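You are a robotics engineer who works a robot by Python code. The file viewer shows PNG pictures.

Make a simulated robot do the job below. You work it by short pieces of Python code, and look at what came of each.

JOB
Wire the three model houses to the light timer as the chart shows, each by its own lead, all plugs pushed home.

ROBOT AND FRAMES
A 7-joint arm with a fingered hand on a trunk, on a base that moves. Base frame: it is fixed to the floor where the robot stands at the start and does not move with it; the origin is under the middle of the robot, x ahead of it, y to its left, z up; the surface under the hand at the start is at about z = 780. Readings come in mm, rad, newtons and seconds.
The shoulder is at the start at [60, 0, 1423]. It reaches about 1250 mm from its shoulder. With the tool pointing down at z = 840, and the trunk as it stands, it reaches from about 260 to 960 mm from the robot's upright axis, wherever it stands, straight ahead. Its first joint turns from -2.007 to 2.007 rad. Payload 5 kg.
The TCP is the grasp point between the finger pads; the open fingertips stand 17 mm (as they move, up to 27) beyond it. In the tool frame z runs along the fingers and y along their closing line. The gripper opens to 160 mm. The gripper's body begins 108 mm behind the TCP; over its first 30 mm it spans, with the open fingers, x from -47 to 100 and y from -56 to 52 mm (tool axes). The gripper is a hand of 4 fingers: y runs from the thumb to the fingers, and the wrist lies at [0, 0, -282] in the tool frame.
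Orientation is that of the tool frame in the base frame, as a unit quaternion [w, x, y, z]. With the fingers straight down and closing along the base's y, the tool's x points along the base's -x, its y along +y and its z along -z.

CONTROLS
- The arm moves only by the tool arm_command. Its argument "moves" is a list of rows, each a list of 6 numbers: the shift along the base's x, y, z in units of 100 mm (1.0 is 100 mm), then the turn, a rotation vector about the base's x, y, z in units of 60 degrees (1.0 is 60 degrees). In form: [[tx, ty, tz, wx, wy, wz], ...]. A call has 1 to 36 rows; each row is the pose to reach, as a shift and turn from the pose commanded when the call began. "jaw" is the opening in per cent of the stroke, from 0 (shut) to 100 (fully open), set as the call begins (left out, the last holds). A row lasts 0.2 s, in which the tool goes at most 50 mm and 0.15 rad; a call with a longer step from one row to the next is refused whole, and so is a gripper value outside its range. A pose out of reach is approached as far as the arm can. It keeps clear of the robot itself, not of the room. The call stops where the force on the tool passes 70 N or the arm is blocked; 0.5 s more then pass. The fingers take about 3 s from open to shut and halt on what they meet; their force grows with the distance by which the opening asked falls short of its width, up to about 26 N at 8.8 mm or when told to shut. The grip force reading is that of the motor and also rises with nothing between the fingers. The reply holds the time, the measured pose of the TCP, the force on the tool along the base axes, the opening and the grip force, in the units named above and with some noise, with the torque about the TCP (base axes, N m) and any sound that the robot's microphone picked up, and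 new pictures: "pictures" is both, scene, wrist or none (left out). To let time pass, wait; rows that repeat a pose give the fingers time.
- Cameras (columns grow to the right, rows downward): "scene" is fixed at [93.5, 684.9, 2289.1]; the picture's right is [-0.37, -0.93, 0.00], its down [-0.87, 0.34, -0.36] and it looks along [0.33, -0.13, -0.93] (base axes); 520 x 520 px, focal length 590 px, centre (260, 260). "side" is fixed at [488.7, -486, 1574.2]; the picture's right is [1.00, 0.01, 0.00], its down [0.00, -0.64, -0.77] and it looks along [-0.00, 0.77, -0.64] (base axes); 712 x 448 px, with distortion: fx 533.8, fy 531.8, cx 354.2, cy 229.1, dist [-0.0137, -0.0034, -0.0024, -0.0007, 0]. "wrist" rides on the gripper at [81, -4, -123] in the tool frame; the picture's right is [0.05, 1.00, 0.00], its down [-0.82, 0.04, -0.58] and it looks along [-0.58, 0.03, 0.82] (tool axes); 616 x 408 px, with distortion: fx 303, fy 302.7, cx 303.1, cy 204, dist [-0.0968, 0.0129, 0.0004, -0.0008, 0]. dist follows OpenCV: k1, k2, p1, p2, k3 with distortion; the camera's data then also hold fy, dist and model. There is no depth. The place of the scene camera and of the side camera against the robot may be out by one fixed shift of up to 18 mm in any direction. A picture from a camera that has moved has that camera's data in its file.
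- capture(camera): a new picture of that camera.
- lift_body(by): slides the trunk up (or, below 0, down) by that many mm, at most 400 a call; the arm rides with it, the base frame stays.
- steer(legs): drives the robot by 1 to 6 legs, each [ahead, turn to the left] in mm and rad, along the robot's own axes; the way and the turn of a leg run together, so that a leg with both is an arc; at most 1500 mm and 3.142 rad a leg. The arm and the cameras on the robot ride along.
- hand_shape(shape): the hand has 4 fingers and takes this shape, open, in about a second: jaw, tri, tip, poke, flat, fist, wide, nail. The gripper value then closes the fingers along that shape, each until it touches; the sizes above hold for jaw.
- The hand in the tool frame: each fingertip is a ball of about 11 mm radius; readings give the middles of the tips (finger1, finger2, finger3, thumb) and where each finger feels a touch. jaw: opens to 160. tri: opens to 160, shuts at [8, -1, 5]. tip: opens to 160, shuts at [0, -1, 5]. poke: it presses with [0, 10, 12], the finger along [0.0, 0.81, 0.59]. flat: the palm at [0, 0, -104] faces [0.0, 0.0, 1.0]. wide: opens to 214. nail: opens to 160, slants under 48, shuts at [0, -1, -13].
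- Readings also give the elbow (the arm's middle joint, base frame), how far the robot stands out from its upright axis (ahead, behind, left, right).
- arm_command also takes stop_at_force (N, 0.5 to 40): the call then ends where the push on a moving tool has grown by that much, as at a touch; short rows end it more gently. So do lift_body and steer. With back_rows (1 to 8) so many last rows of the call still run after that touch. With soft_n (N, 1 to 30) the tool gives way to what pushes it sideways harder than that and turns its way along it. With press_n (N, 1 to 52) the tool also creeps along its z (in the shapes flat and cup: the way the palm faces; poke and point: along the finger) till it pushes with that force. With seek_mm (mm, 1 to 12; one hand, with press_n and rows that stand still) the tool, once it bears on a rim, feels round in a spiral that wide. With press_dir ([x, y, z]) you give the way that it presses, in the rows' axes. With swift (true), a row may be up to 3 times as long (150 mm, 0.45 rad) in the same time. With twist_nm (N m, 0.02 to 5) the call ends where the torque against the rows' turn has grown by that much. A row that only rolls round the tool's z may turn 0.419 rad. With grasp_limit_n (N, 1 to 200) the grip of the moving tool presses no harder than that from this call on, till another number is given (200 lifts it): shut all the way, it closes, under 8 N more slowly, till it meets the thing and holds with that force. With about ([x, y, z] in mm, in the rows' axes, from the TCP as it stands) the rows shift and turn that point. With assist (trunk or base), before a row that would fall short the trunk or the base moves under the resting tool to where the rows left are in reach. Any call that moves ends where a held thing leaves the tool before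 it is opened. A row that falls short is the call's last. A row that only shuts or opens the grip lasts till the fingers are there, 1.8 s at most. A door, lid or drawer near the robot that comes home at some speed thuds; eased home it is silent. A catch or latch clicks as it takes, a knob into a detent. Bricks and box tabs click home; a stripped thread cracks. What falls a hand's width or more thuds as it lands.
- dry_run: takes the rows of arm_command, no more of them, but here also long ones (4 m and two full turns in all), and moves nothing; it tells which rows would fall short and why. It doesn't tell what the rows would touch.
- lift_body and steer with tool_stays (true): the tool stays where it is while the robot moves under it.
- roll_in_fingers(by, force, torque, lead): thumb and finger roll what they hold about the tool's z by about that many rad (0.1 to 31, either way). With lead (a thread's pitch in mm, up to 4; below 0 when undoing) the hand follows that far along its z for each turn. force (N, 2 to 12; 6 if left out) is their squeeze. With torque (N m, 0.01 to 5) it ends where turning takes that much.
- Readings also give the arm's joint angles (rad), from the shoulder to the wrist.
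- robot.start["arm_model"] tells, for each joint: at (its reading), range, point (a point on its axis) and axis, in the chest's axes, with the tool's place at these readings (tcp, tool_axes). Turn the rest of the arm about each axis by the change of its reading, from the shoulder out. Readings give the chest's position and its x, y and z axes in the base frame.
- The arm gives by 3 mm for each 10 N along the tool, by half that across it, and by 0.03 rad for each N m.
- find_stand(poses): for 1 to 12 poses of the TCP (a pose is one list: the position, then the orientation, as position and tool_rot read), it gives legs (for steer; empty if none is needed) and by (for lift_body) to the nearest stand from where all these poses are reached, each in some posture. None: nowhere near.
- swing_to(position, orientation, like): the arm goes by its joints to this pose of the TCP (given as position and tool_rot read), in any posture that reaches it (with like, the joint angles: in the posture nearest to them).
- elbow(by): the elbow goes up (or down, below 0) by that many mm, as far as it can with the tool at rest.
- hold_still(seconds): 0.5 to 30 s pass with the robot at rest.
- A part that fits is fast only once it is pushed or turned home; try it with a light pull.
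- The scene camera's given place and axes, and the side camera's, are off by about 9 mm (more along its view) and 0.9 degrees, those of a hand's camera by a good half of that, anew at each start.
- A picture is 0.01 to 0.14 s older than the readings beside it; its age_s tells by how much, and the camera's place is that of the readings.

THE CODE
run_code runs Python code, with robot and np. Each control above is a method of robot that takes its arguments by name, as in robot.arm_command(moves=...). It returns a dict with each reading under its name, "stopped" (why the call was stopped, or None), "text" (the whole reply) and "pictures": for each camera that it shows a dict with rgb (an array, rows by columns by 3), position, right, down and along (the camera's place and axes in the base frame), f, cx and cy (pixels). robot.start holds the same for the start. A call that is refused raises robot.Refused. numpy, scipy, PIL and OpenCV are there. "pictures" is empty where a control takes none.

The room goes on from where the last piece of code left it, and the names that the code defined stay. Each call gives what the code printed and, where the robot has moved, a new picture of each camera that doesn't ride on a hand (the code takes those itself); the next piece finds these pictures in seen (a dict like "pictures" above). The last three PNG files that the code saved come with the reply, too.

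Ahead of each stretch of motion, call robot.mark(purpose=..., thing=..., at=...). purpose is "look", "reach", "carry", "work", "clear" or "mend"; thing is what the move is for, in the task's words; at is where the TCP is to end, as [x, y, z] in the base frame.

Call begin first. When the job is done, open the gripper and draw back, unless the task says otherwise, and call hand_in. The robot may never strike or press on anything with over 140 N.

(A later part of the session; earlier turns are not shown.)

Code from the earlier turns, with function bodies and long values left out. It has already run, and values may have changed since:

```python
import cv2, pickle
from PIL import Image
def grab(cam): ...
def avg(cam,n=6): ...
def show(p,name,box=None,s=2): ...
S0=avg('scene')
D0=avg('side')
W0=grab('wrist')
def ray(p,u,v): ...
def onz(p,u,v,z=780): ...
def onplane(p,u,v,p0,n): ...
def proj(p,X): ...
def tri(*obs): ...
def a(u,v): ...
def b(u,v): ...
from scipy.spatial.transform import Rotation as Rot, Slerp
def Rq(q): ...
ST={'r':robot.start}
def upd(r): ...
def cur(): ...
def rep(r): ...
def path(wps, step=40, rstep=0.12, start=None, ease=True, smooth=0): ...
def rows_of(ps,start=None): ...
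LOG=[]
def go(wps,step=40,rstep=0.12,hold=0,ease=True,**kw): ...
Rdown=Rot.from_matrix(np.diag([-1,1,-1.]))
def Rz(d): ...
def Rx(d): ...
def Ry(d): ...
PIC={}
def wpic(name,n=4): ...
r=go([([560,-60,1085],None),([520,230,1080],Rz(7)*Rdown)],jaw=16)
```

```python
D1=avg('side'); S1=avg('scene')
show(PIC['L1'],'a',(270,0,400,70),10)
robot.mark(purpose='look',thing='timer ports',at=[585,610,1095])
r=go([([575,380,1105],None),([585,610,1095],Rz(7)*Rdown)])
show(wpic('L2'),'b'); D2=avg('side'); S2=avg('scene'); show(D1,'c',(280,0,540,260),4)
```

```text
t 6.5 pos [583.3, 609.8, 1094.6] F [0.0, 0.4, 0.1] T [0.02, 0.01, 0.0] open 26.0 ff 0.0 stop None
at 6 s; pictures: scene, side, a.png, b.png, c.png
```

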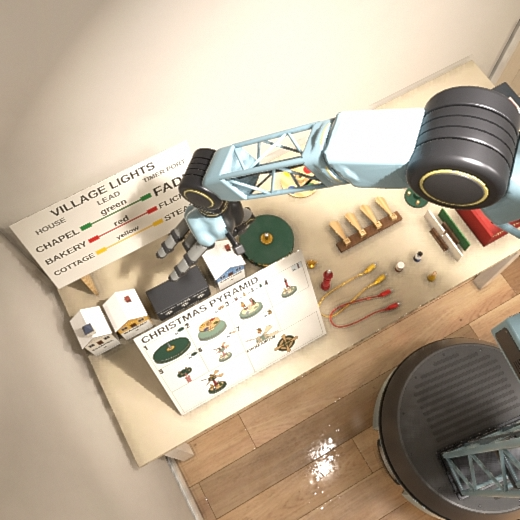

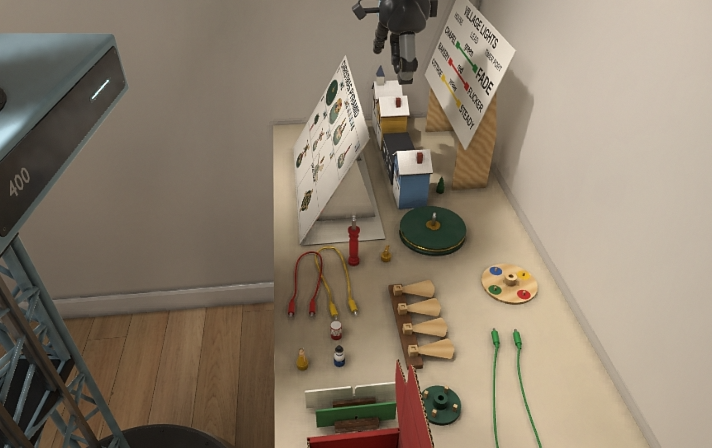

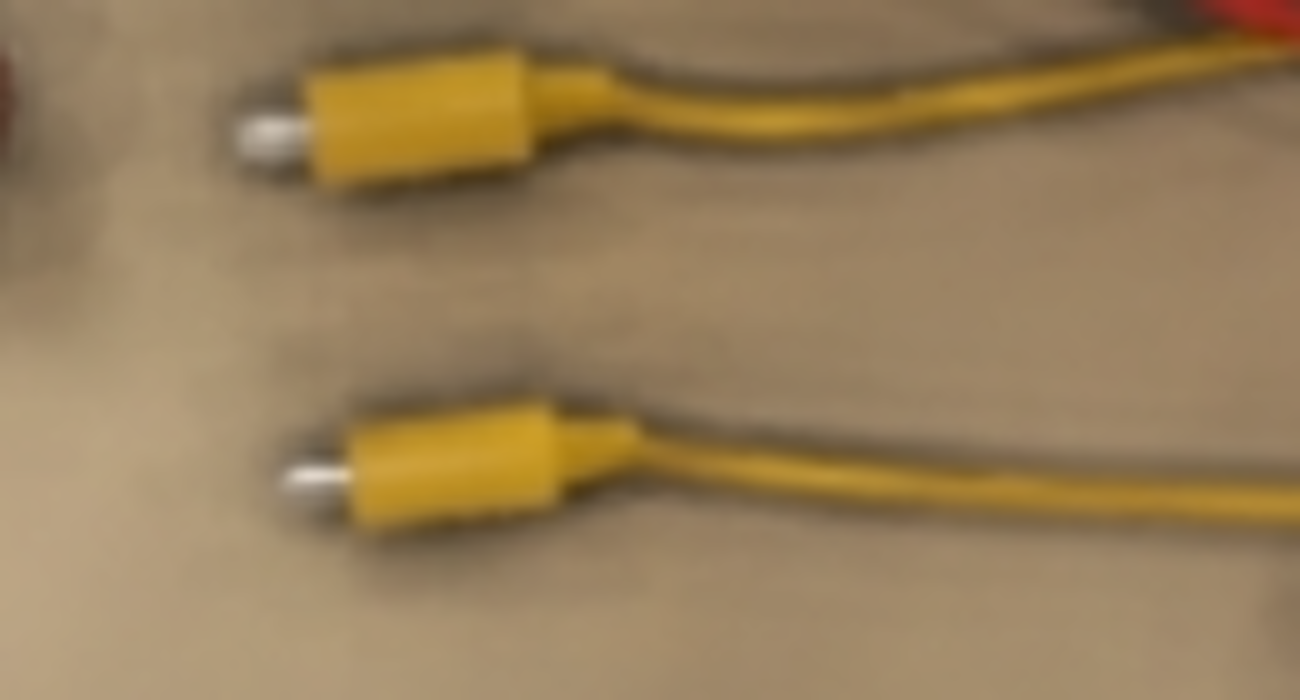

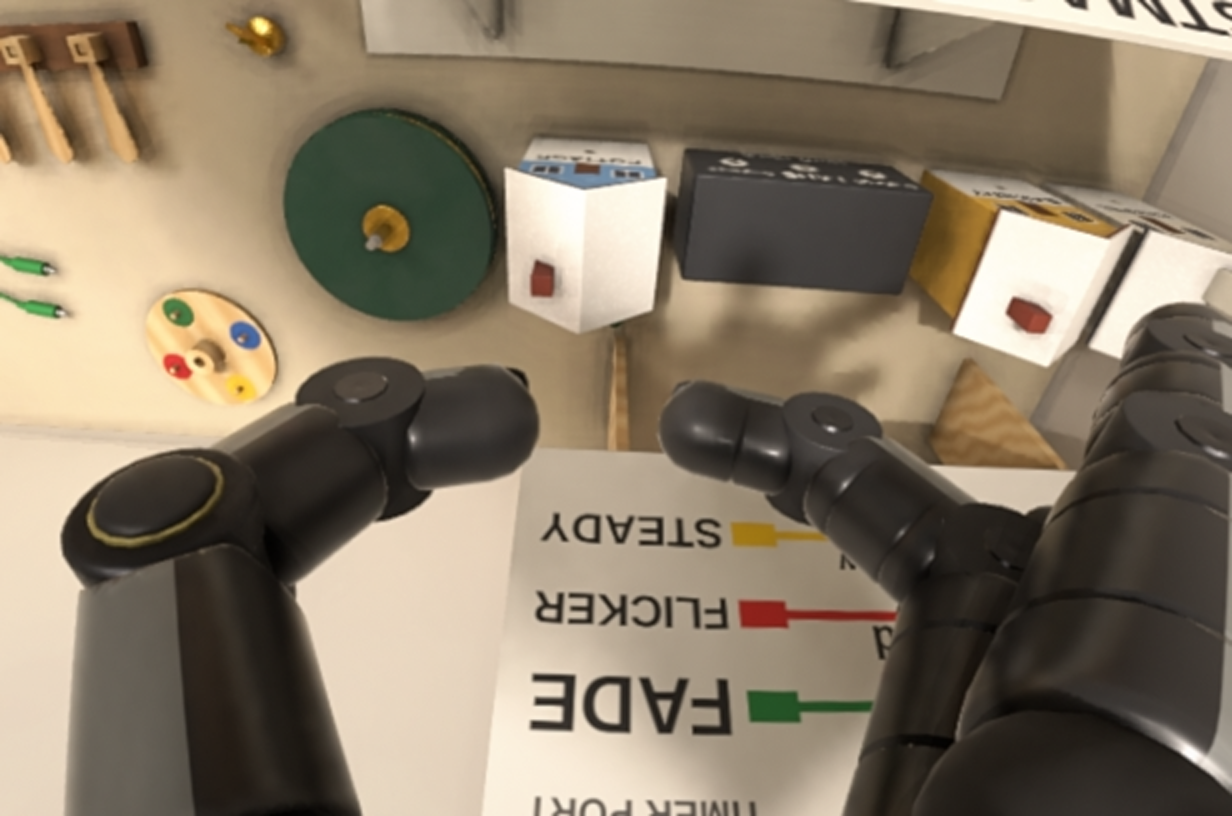

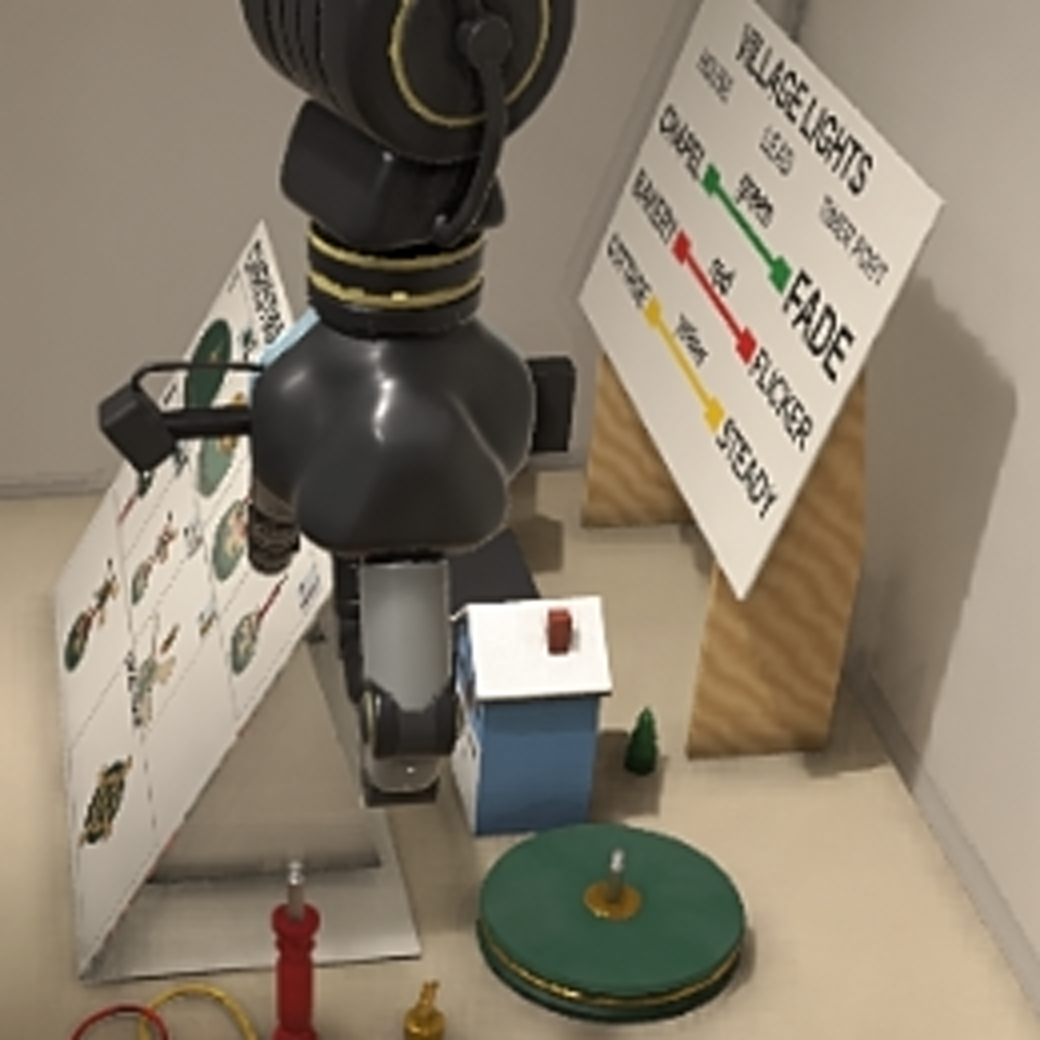

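```python
def showg(p,name,box,s=8,g=10,gain=1.0):
    im=p['rgb'] if isinstance(p,dict) else p
    x0,y0,x1,y1=box
    c=cv2.resize(im[y0:y1,x0:x1],None,fx=s,fy=s,interpolation=cv2.INTER_CUBIC)
    if gain!=1: c=(255*(c/255.)**(1/gain)).astype(np.uint8)
    c=cv2.copyMakeBorder(c,22,0,34,0,cv2.BORDER_CONSTANT,value=(255,255,255))
    for x in range(-(-x0//g)*g,x1,g):
        X=int(34+(x-x0+.5)*s); cv2.line(c,(X,14),(X,28),(255,0,0),1); cv2.putText(c,str(x),(X-14,11),0,0.42,(0,0,0),1)
        for y in range(-(-y0//g)*g,y1,g):
            Y=int(22+(y-y0+.5)*s); cv2.circle(c,(X,Y),1,(0,255,255),-1)
    for y in range(-(-y0//g)*g,y1,g):
        Y=int(22+(y-y0+.5)*s); cv2.line(c,(28,Y),(40,Y),(255,0,0),1); cv2.putText(c,str(y),(0,Y+4),0,0.42,(0,0,0),1)
    Image.fromarray(c).save(name+'.png')
PIC['L2']=wpic('L2',12)
showg(PIC['L2'],'a',(240,50,420,180),8); showg(PIC['L2'],'b',(430,0,616,190),7); showg(D2,'c',(350,55,450,215),8)
```

```text
at 6 s; pictures: a.png, b.png, c.png
```

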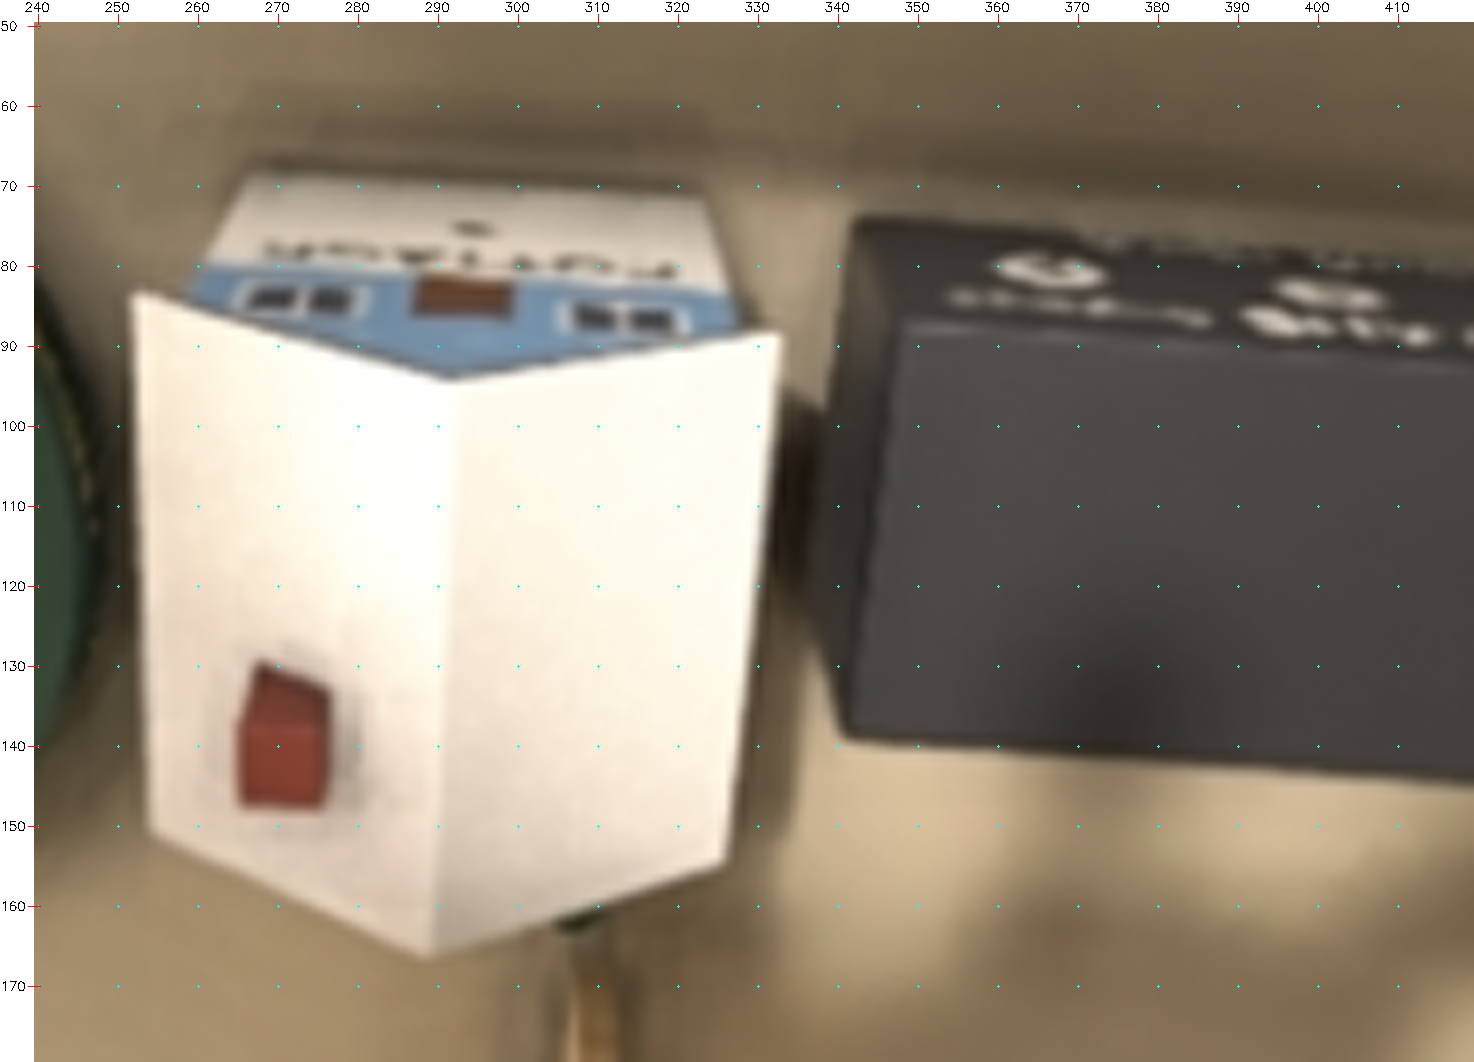

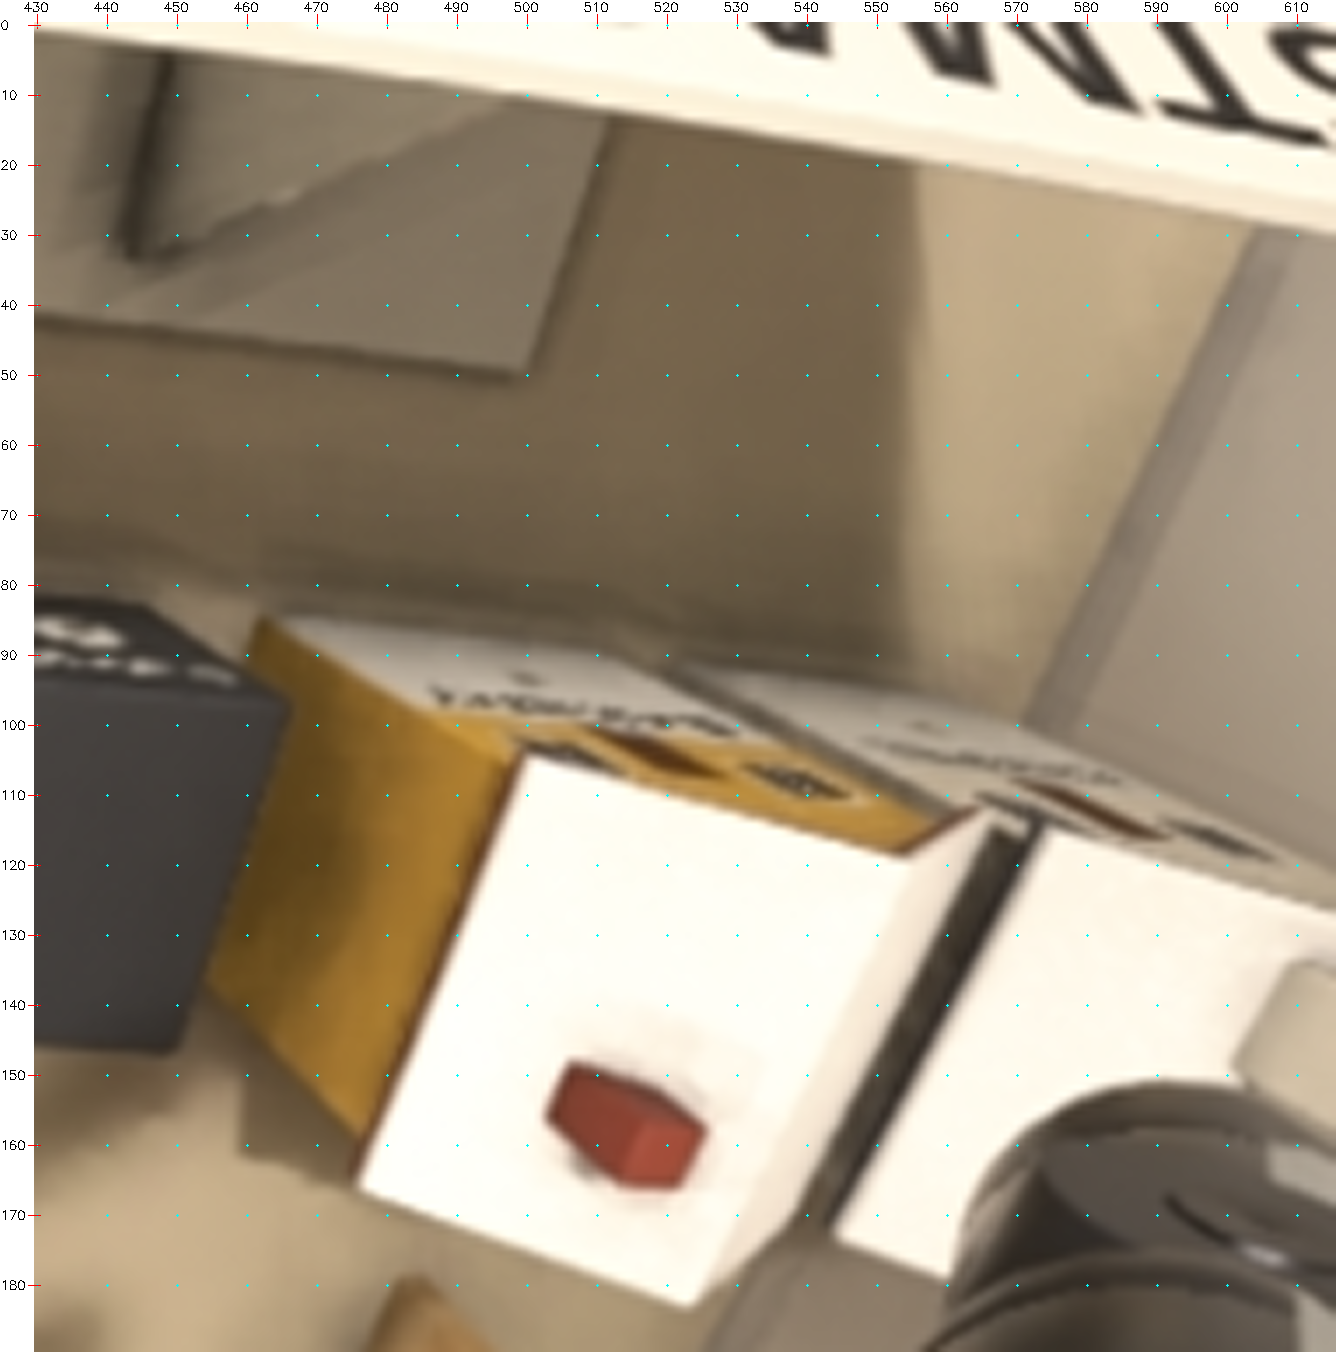

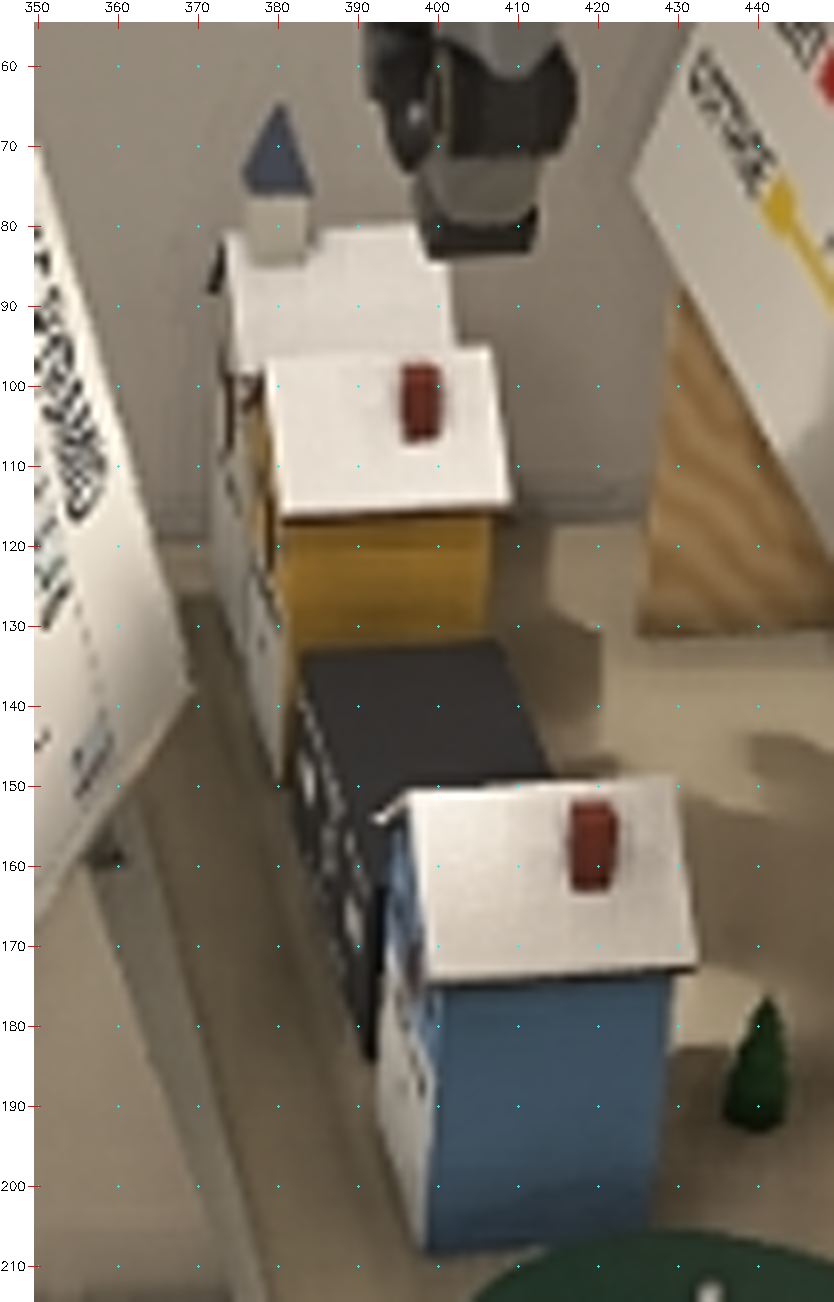

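```python
showg(PIC['L1'],'a',(390,40,580,260),6); showg(PIC['L2'],'b',(0,0,260,210),5); showg(S0,'c',(60,230,260,370),7)
```

```text
at 6 s; pictures: a.png, b.png, c.png
```

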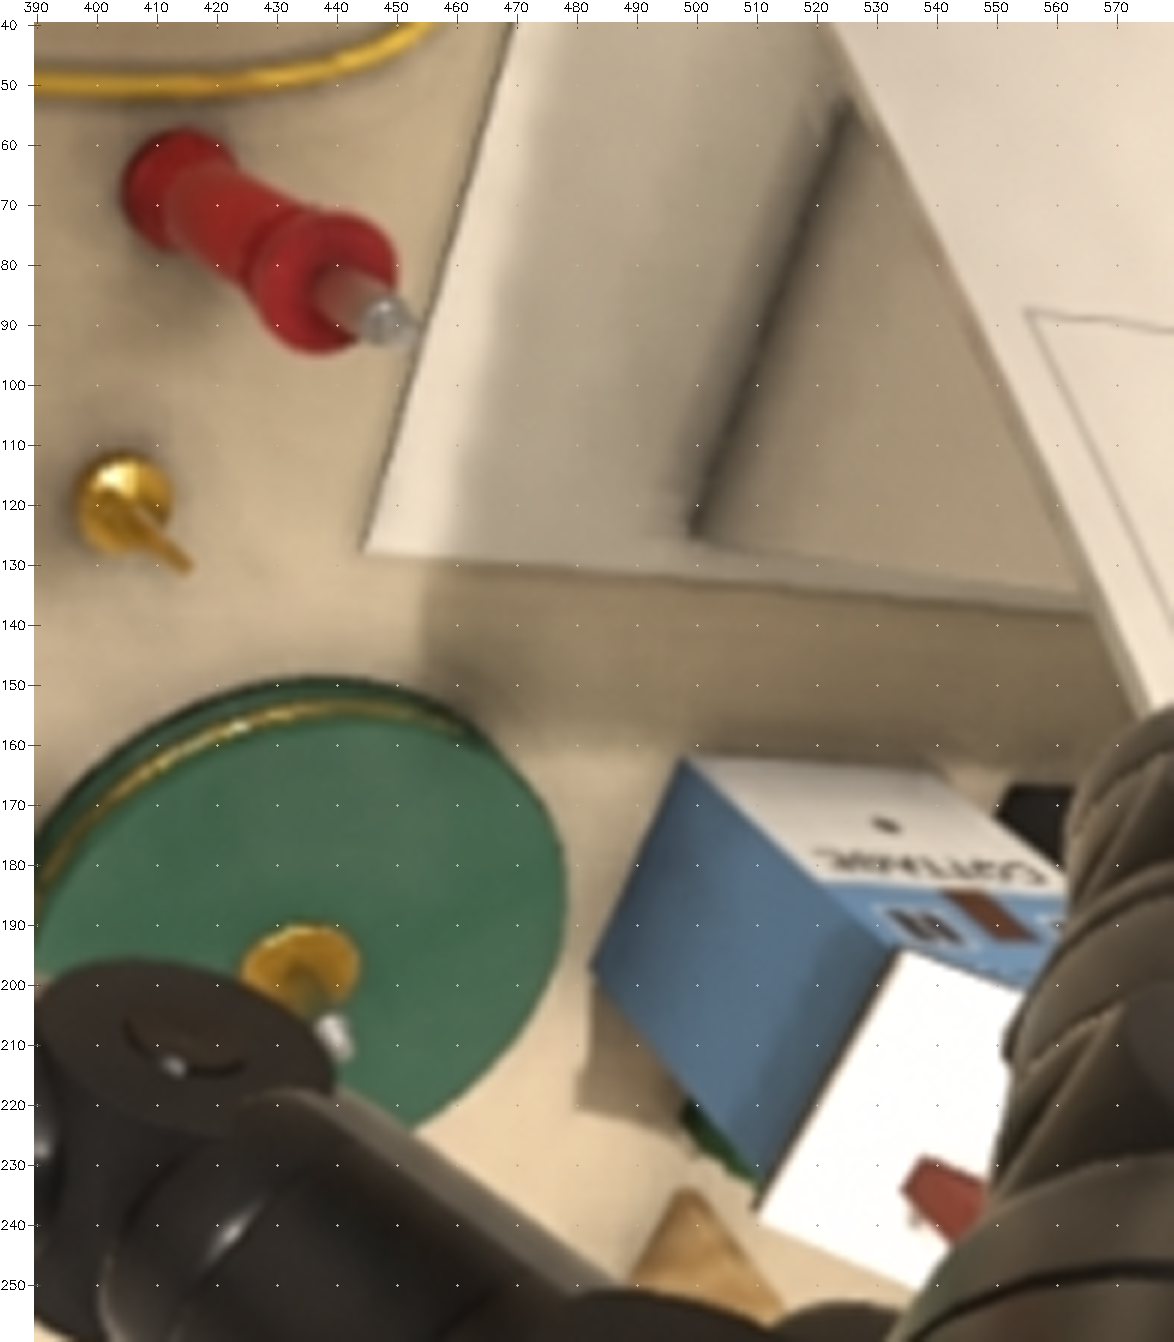

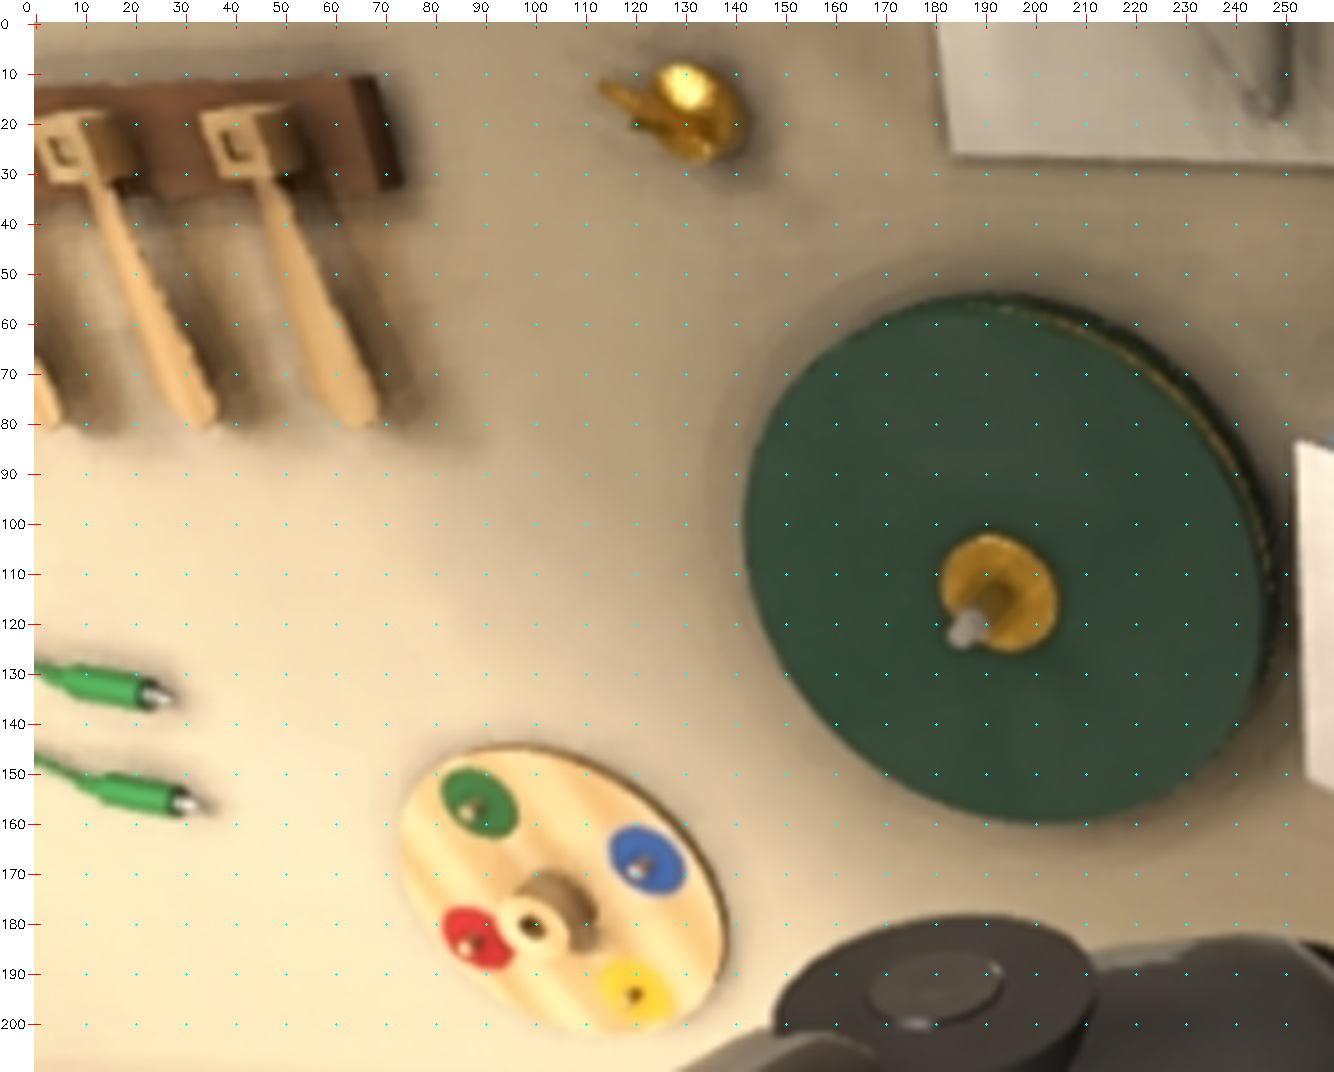

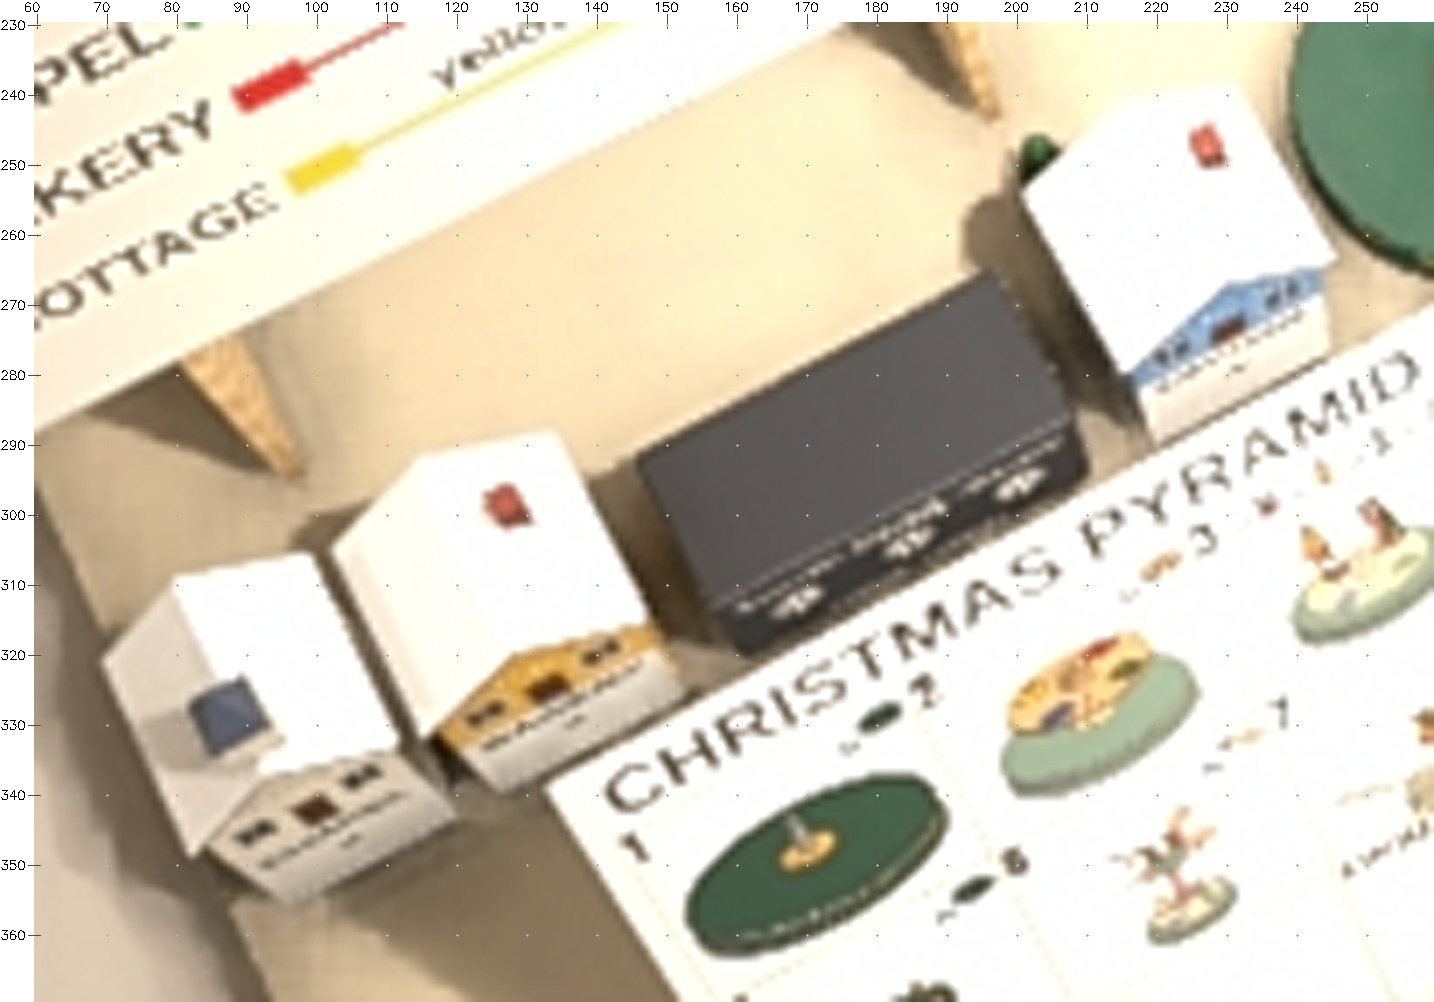

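```python
showg(D2,'a',(280,195,550,380),5); showg(S0,'b',(255,145,415,335),6); showg(PIC['L1'],'c',(180,0,400,290),4)
```

```text
at 6 s; pictures: a.png, b.png, c.png
```

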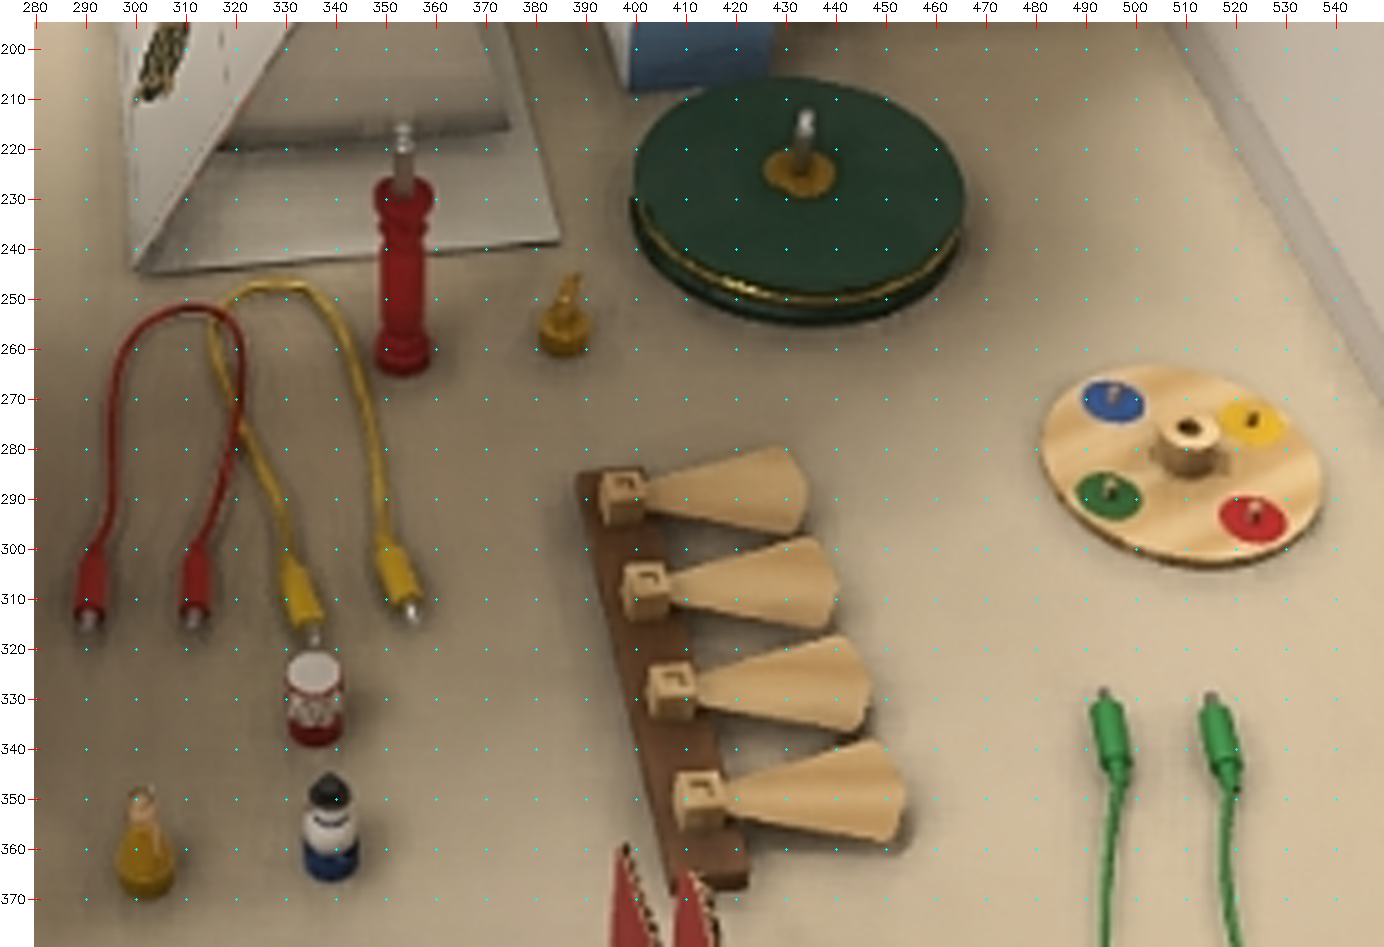

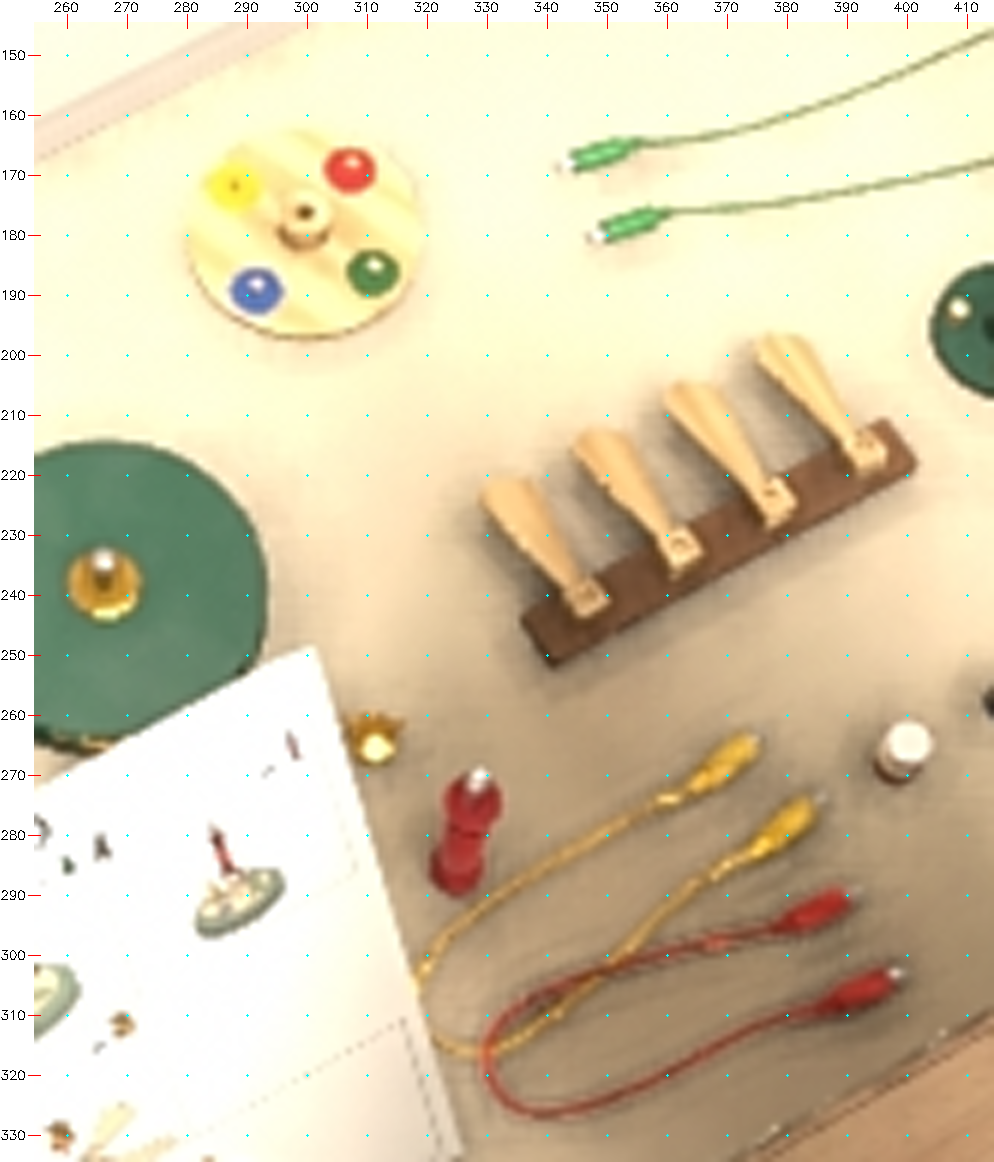

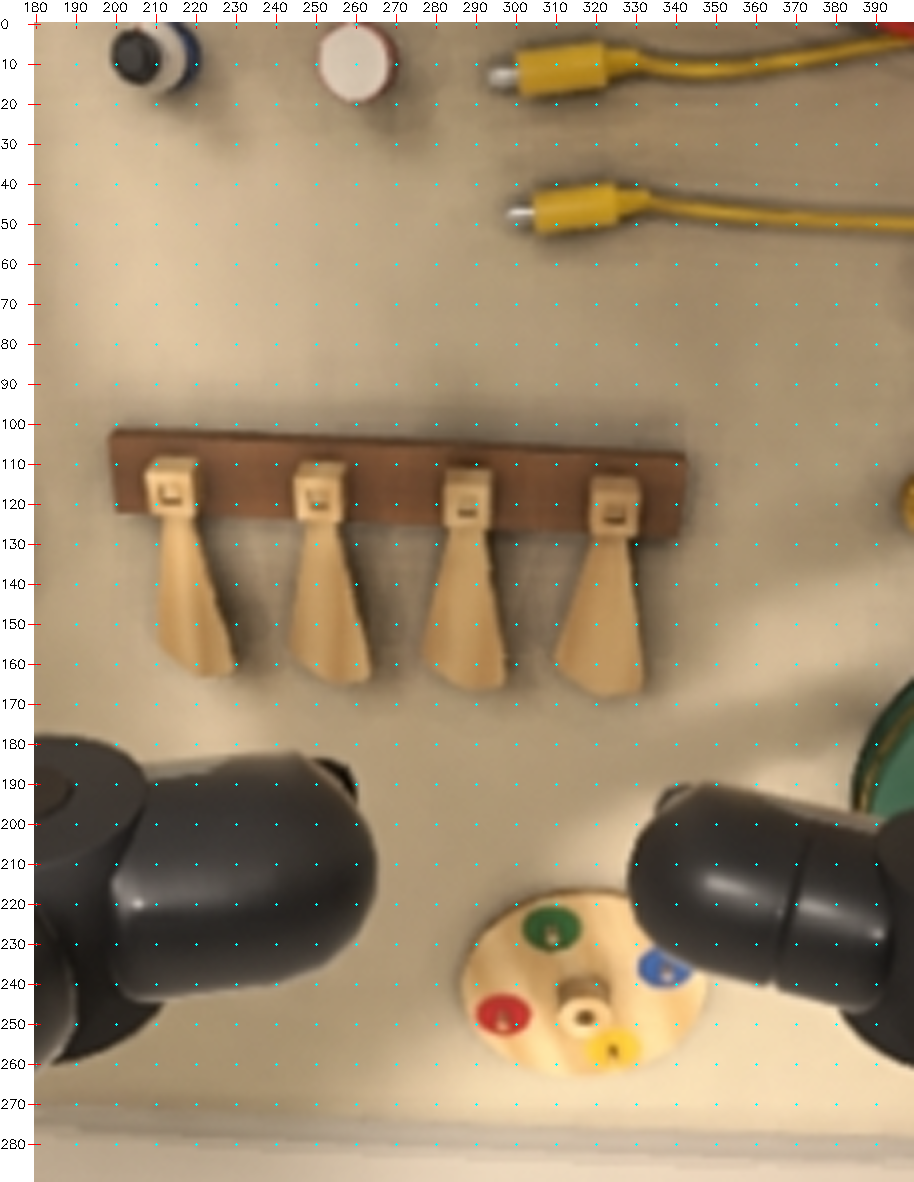

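```python
from scipy.optimize import least_squares
PIC['S']=S0; PIC['D']=D2
W0['tcp']=np.array(robot.start['position']); W0['R']=Rq(robot.start['tool_rot']); PIC['W0']=W0
OBS={
'hub':dict(L1=(317.2,248.3),L2=(99,180.3),S=(299.6,176.2),D=(510.6,275.6)),
'dg':dict(L1=(308.8,226),L2=(88.5,155.7),S=(310.8,186.2),D=(494.5,289.5)),
'dr':dict(L1=(296.8,247.5),L2=(88.5,182.8),S=(307.2,169.2),D=(523.4,294)),
'db':dict(L2=(122.2,167.2),S=(291.5,189.3),D=(495.4,270.3),L1=(337.2,236)),
'dy':dict(L1=(324.2,256.7),L2=(119.8,194),S=(288,171.8),D=(523.2,274.2)),
'brass':dict(L1=(434,197),L2=(192.7,113.7),S=(266.3,238),D=(432.6,224.7)),
'bl4':dict(L1=(324.8,122),L2=(40,24.3),S=(346.3,239.8),D=(397.3,287.8)),
'bl3':dict(L1=(288,120),L2=(6,25.3),S=(362,231.6),D=(402,306)),
'bl2':dict(L1=(250.7,118.7),S=(377.5,223.2),D=(407.2,326)),
'bl1':dict(L1=(213.5,117.3),S=(393,215),D=(412.8,347.7)),
'drum':dict(L1=(259.7,9.7),S=(400.2,264.6),D=(335.6,324.6)),
'coltop':dict(L1=(448.3,89.3),S=(328.7,270),D=(353.6,215.5)),
'y1':dict(L1=(315,46),S=(369.8,267.5),D=(352.6,305)),
'y2':dict(L1=(311.7,11.5),S=(379.3,278),D=(333,310)),
'g1':dict(L2=(21,154),S=(349,166.3),D=(516.6,338.2)),
'g2':dict(L2=(15,132.7),S=(354,178),D=(495,337.5)),
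'r1':dict(S=(385.8,292.3),D=(312,306.5)),
'r2':dict(S=(392.8,305.3),D=(291.3,307)),
'plateR':dict(L1=(444.3,127.7),L2=(183.2,26),D=(384.6,238.3)),
'cotFR':dict(L1=(498,162),L2=(266,69),S=(245,277.3),D=(398.3,208.3)),
'cotFL':dict(L1=(538.5,163),L2=(323.2,71.7),S=(220,290)),
'cotport':dict(L1=(531.5,173.3),L2=(294.5,75.2),S=(231.5,278.5),D=(395.6,187.5)),
'cotEaveFR':dict(L1=(534,194),L2=(251.8,83.2),S=(245.5,263),D=(398.7,174.3)),
'cotEaveBR':dict(L1=(510,239),L2=(254,151),D=(432.3,172.6),S=(231,238.5)),
'cotEaveFL':dict(L2=(333,88.5),S=(215.3,279.7),D=(392,154.2)),
'cotRidgeF':dict(L2=(292.5,94.3),S=(230.3,266.7),D=(396.3,150.5)),
'cotRidgeB':dict(L2=(289,166.5),S=(214.5,240),D=(429.7,148.7)),
'timFR':dict(L2=(342,73.7),S=(210.3,293.5),D=(391.3,184.3),L1=(552.5,166.5)),
'timFL':dict(L2=(445.5,82.7),S=(161.5,320.3)),
'timTFR':dict(L2=(348,87),S=(207.7,286.3)),
'timTFL':dict(L2=(466.5,97.2),S=(156.3,313.5),D=(383,133)),
'timTBL':dict(L2=(450,147),S=(145.5,292),D=(407.5,131.7)),
'timTBR':dict(L2=(341,139),S=(196,265)),
'pR':dict(L2=(366.5,80.4),S=(200.3,295),D=(389.2,165.7)),
'pM':dict(L2=(401.5,83.4),S=(184.3,303.7),D=(386.4,157)),
'pL':dict(L2=(435.5,86.6),S=(168.5,312),D=(383.7,148.5)),
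'bakFR':dict(L2=(463,84.7),S=(153,325.3),D=(380.3,150)),
'bakFL':dict(L2=(512,89.5),S=(126.3,340)),
'bakport':dict(L2=(499.5,93.3),S=(136.8,329.5),D=(378,132.2)),
'bakEaveFR':dict(L2=(499.7,104),S=(147.5,315.3),D=(380.5,115.7)),
'bakEaveBR':dict(L2=(475.7,166.3),S=(134,287.7),D=(409.3,114.5)),
'bakRidgeF':dict(L2=(554,119),S=(129.3,319.3),D=(378.3,96.2)),
'bakRidgeB':dict(L2=(523.7,183.3),S=(115,291.3),D=(406.5,95)),
'chaport':dict(L2=(556,100),S=(104.7,346.5)),
'chaFR':dict(L2=(522,91.5),S=(120.3,343)),
'chaFL':dict(L2=(561,96.5),S=(96,356)),
'chaEaveBR':dict(L2=(543.5,173),S=(99,305)),
'chaEaveFR':dict(L2=(574,114.5),S=(111.7,333),D=(375,98.3)),
'steeple':dict(S=(87.5,326),D=(380.2,64.5)),
'cardTL':dict(S=(132.8,338.5),D=(345.3,55.5)),
'cardTR':dict(S=(301.3,248.6),D=(369.5,137.7)),
'cardBR':dict(S=(326,333.3),D=(300,244.5)),
'cardBL':dict(S=(181.6,414.6),D=(293.5,148)),
'chartBL':dict(S=(58.4,288.9),D=(424.2,74.3)),
'chartBR':dict(S=(211.6,211.4),D=(465,149.6),L2=(261,223.5)),
'chartTR':dict(S=(186.6,140.4),D=(515.7,50)),
'tabFL':dict(S=(138.5,466.5),D=(273.5,124.6)),
}
ONTAB=['cotFR','cotFL','timFR','timFL','bakFR','bakFL','chaFR','chaFL','tabFL']
def corr(p,c):
    # c: shift (camera axes) and rotation (camera axes)
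    M=np.array([p['right'],p['down'],p['along']]).T
    U,_,Vt=np.linalg.svd(M); M=U@Vt
    M2=M@Rot.from_rotvec(c[3:6]).as_matrix(); q=dict(p); q['position']=p['position']+M@c[:3]; q['right'],q['down'],q['along']=M2.T; return q
CAL=dict(S=np.zeros(6),D=np.zeros(6),W=np.zeros(6))
def kind(n): return n[0] if n[0] in 'SD' else 'W'
def bundle(extra=None,verbose=True):
    names=list(OBS); X0=np.array([tri(*[(PIC[c],*uv) for c,uv in OBS[n].items()])[0] for n in names])
    wn=sorted({c for n in names for c in OBS[n] if kind(c)=='W'})
    def un(x):
        C=dict(S=x[0:6],D=x[6:12],W=x[12:18]); e=x[19:19+6*len(wn)].reshape(-1,6); X=x[19+6*len(wn):].reshape(-1,3); return C,x[18],dict(zip(wn,e)),X
    def f(x):
        C,zt,e,X=un(x); cams={c:corr(PIC[c],C[kind(c)]+e.get(c,0)) for c in ['S','D']+wn}; r=[]
        for n,P in zip(names,X):
            for c,uv in OBS[n].items(): r+=list((proj(cams[c],P)-uv)/0.6)
            if n in ONTAB: r.append((P[2]-zt)/0.7)
        for k,(a_,b_) in dict(S=(14,.012),D=(14,.012),W=(3,.007)).items(): r+=list(C[k][:3]/a_)+list(C[k][3:]/b_)
        for k in wn: r+=list(e[k][:3]/0.6)+list(e[k][3:]/0.002)
        if extra: r+=list(extra(C,zt,dict(zip(names,X))))
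        return np.array(r)
    x0=np.r_[np.zeros(18),785,np.zeros(6*len(wn)),X0.ravel()]
    s=least_squares(f,x0,loss='soft_l1',x_scale='jac',max_nfev=40); C,zt,e,X=un(s.x); CAL.update(C)
    if verbose:
        for k in C: print(k,C[k][:3],np.degrees(C[k][3:]).round(2).tolist())
        print('table',zt,'rms',np.sqrt(np.mean(s.fun**2)))
    return dict(zip(names,X)),zt,e
PT,ZT,EE=bundle()
def cam(n): return corr(PIC[n],CAL[kind(n)]+EE.get(n,0))
for n in PT: print(n,PT[n],[round(float(np.linalg.norm(proj(cam(c),PT[n])-uv)),1) for c,uv in OBS[n].items()])
```

```text
S [-5.4  6.2 10.4] [-0.2, -0.32, 0.78]
D [ 2.9 -4.2 22.3] [0.28, 0.06, -0.15]
W [-6.4  1.4 -7.4] [0.04, -0.13, -0.34]
table 799.4244109392552 rms 0.9517969110347646
hub [798.9 297.4 820.9] [0.2, 0.2, 0.3, 0.1]
dg [766.  276.3 803.1] [0.1, 0.1, 0.3, 0.1]
dr [820.4 264.2 803. ] [0.0, 0.1, 0.4, 0.1]
db [778.5 330.7 803.5] [0.3, 0.3, 0.1, 0.6]
dy [832.7 318.5 804.7] [0.2, 0.1, 0.3, 0.1]
brass [660.1 456.4 823. ] [0.8, 0.3, 0.3, 0.2]
bl4 [571.9 260.7 823.2] [0.2, 0.1, 0.8, 0.5]
bl3 [577.8 212.4 823.3] [0.1, 0.0, 0.6, 0.2]
bl2 [584.2 163.6 823.7] [0.1, 0.5, 0.2]
bl1 [590.2 114.7 824.1] [0.2, 0.4, 0.1]
drum [455.5 162.5 827.2] [0.0, 0.2, 0.1]
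coltop [485.1 359.5 917.2] [0.8, 1.5, 2.1]
y1 [484.9 231.3 803.9] [0.2, 0.2, 0.3]
y2 [448.3 220.2 801.8] [0.2, 0.4, 0.0]
g1 [781.9 152.9 803.9] [0.2, 0.4, 0.1]
g2 [743.3 155.  803.1] [0.1, 0.2, 0.0]
r1 [407.5 224.6 806.3] [0.6, 0.4]
r2 [368.5 223.5 805.8] [0.3, 0.2]
plateR [555.1 436.6 799.2] [0.3, 0.1, 0.4]
cotFR [590.3 547.2 799.5] [0.4, 0.2, 1.2, 0.3]
cotFL [580.  621.8 799. ] [1.3, 0.7, 0.3]
cotport [584.9 585.3 832.6] [0.1, 0.3, 0.7, 0.1]
cotEaveFR [586.7 542.5 898.4] [0.3, 0.3, 0.8, 0.3]
cotEaveBR [663.6 552.3 899.4] [0.2, 0.2, 0.8, 0.4]
cotEaveFL [575.9 627.2 900. ] [0.2, 0.1, 0.4]
cotRidgeF [580.6 586.1 934.6] [0.3, 1.2, 0.2]
cotRidgeB [658.  595.  934.5] [0.2, 1.3, 0.0]
timFR [578.6 648.  799.5] [0.5, 0.6, 0.2, 0.2]
timFL [560.1 790.9 799.5] [0.2, 0.3]
timTFR [573.4 644.3 890.6] [0.4, 2.7]
timTFL [561.  791.9 865.1] [0.0, 0.1, 0.2]
timTBL [625.9 799.7 865.5] [0.3, 0.6, 0.2]
timTBR [612.5 641.2 943.2] [0.4, 7.4]
pR [573.  673.9 837.8] [0.1, 0.2, 0.0]
pM [568.  719.  835.2] [0.2, 0.4, 0.1]
pL [562.7 763.7 834.1] [0.2, 0.3, 0.1]
bakFR [556.8 816.2 799.5] [0.4, 0.6, 0.4]
bakFL [546.4 890.8 799.5] [0.2, 0.3]
bakport [551.2 852.5 833.2] [0.2, 0.2, 0.5]
bakEaveFR [552.7 809.6 905.2] [0.2, 0.4, 0.5]
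bakEaveBR [629.3 819.  906.1] [0.2, 0.4, 0.2]
bakRidgeF [546.9 849.2 942.4] [0.1, 0.2, 0.2]
bakRidgeB [622.8 860.3 942.7] [0.2, 0.8, 0.4]
chaport [540.8 940.7 829.7] [0.1, 0.2]
chaFR [545.2 907.3 799.5] [0.3, 0.4]
chaFL [537.  973.  799.3] [0.2, 0.5]
chaEaveBR [617.7 909.7 910.7] [0.2, 0.5]
chaEaveFR [541.7 901.6 909.6] [0.3, 0.3, 0.8]
steeple [551.1 934.6 994.4] [0.5, 0.8]
cardTL [ 463.9  841.7 1055.8] [0.6, 1.1]
cardTR [ 515.9  431.  1055.1] [0.3, 0.2]
cardBR [368.3 412.5 799.7] [0.4, 0.3]
cardBL [316.7 821.4 800.2] [0.2, 0.3]
chartBL [680.4 981.8 947.7] [0.1, 0.2]
chartBR [733.4 573.7 945.5] [0.7, 0.2, 0.2]
chartTR [ 806.1  583.6 1168.8] [0.3, 0.3]
tabFL [243.6 956.3 799.4] [0.0, 0.1]
at 6 s; pictures: none, as the robot has not moved
```

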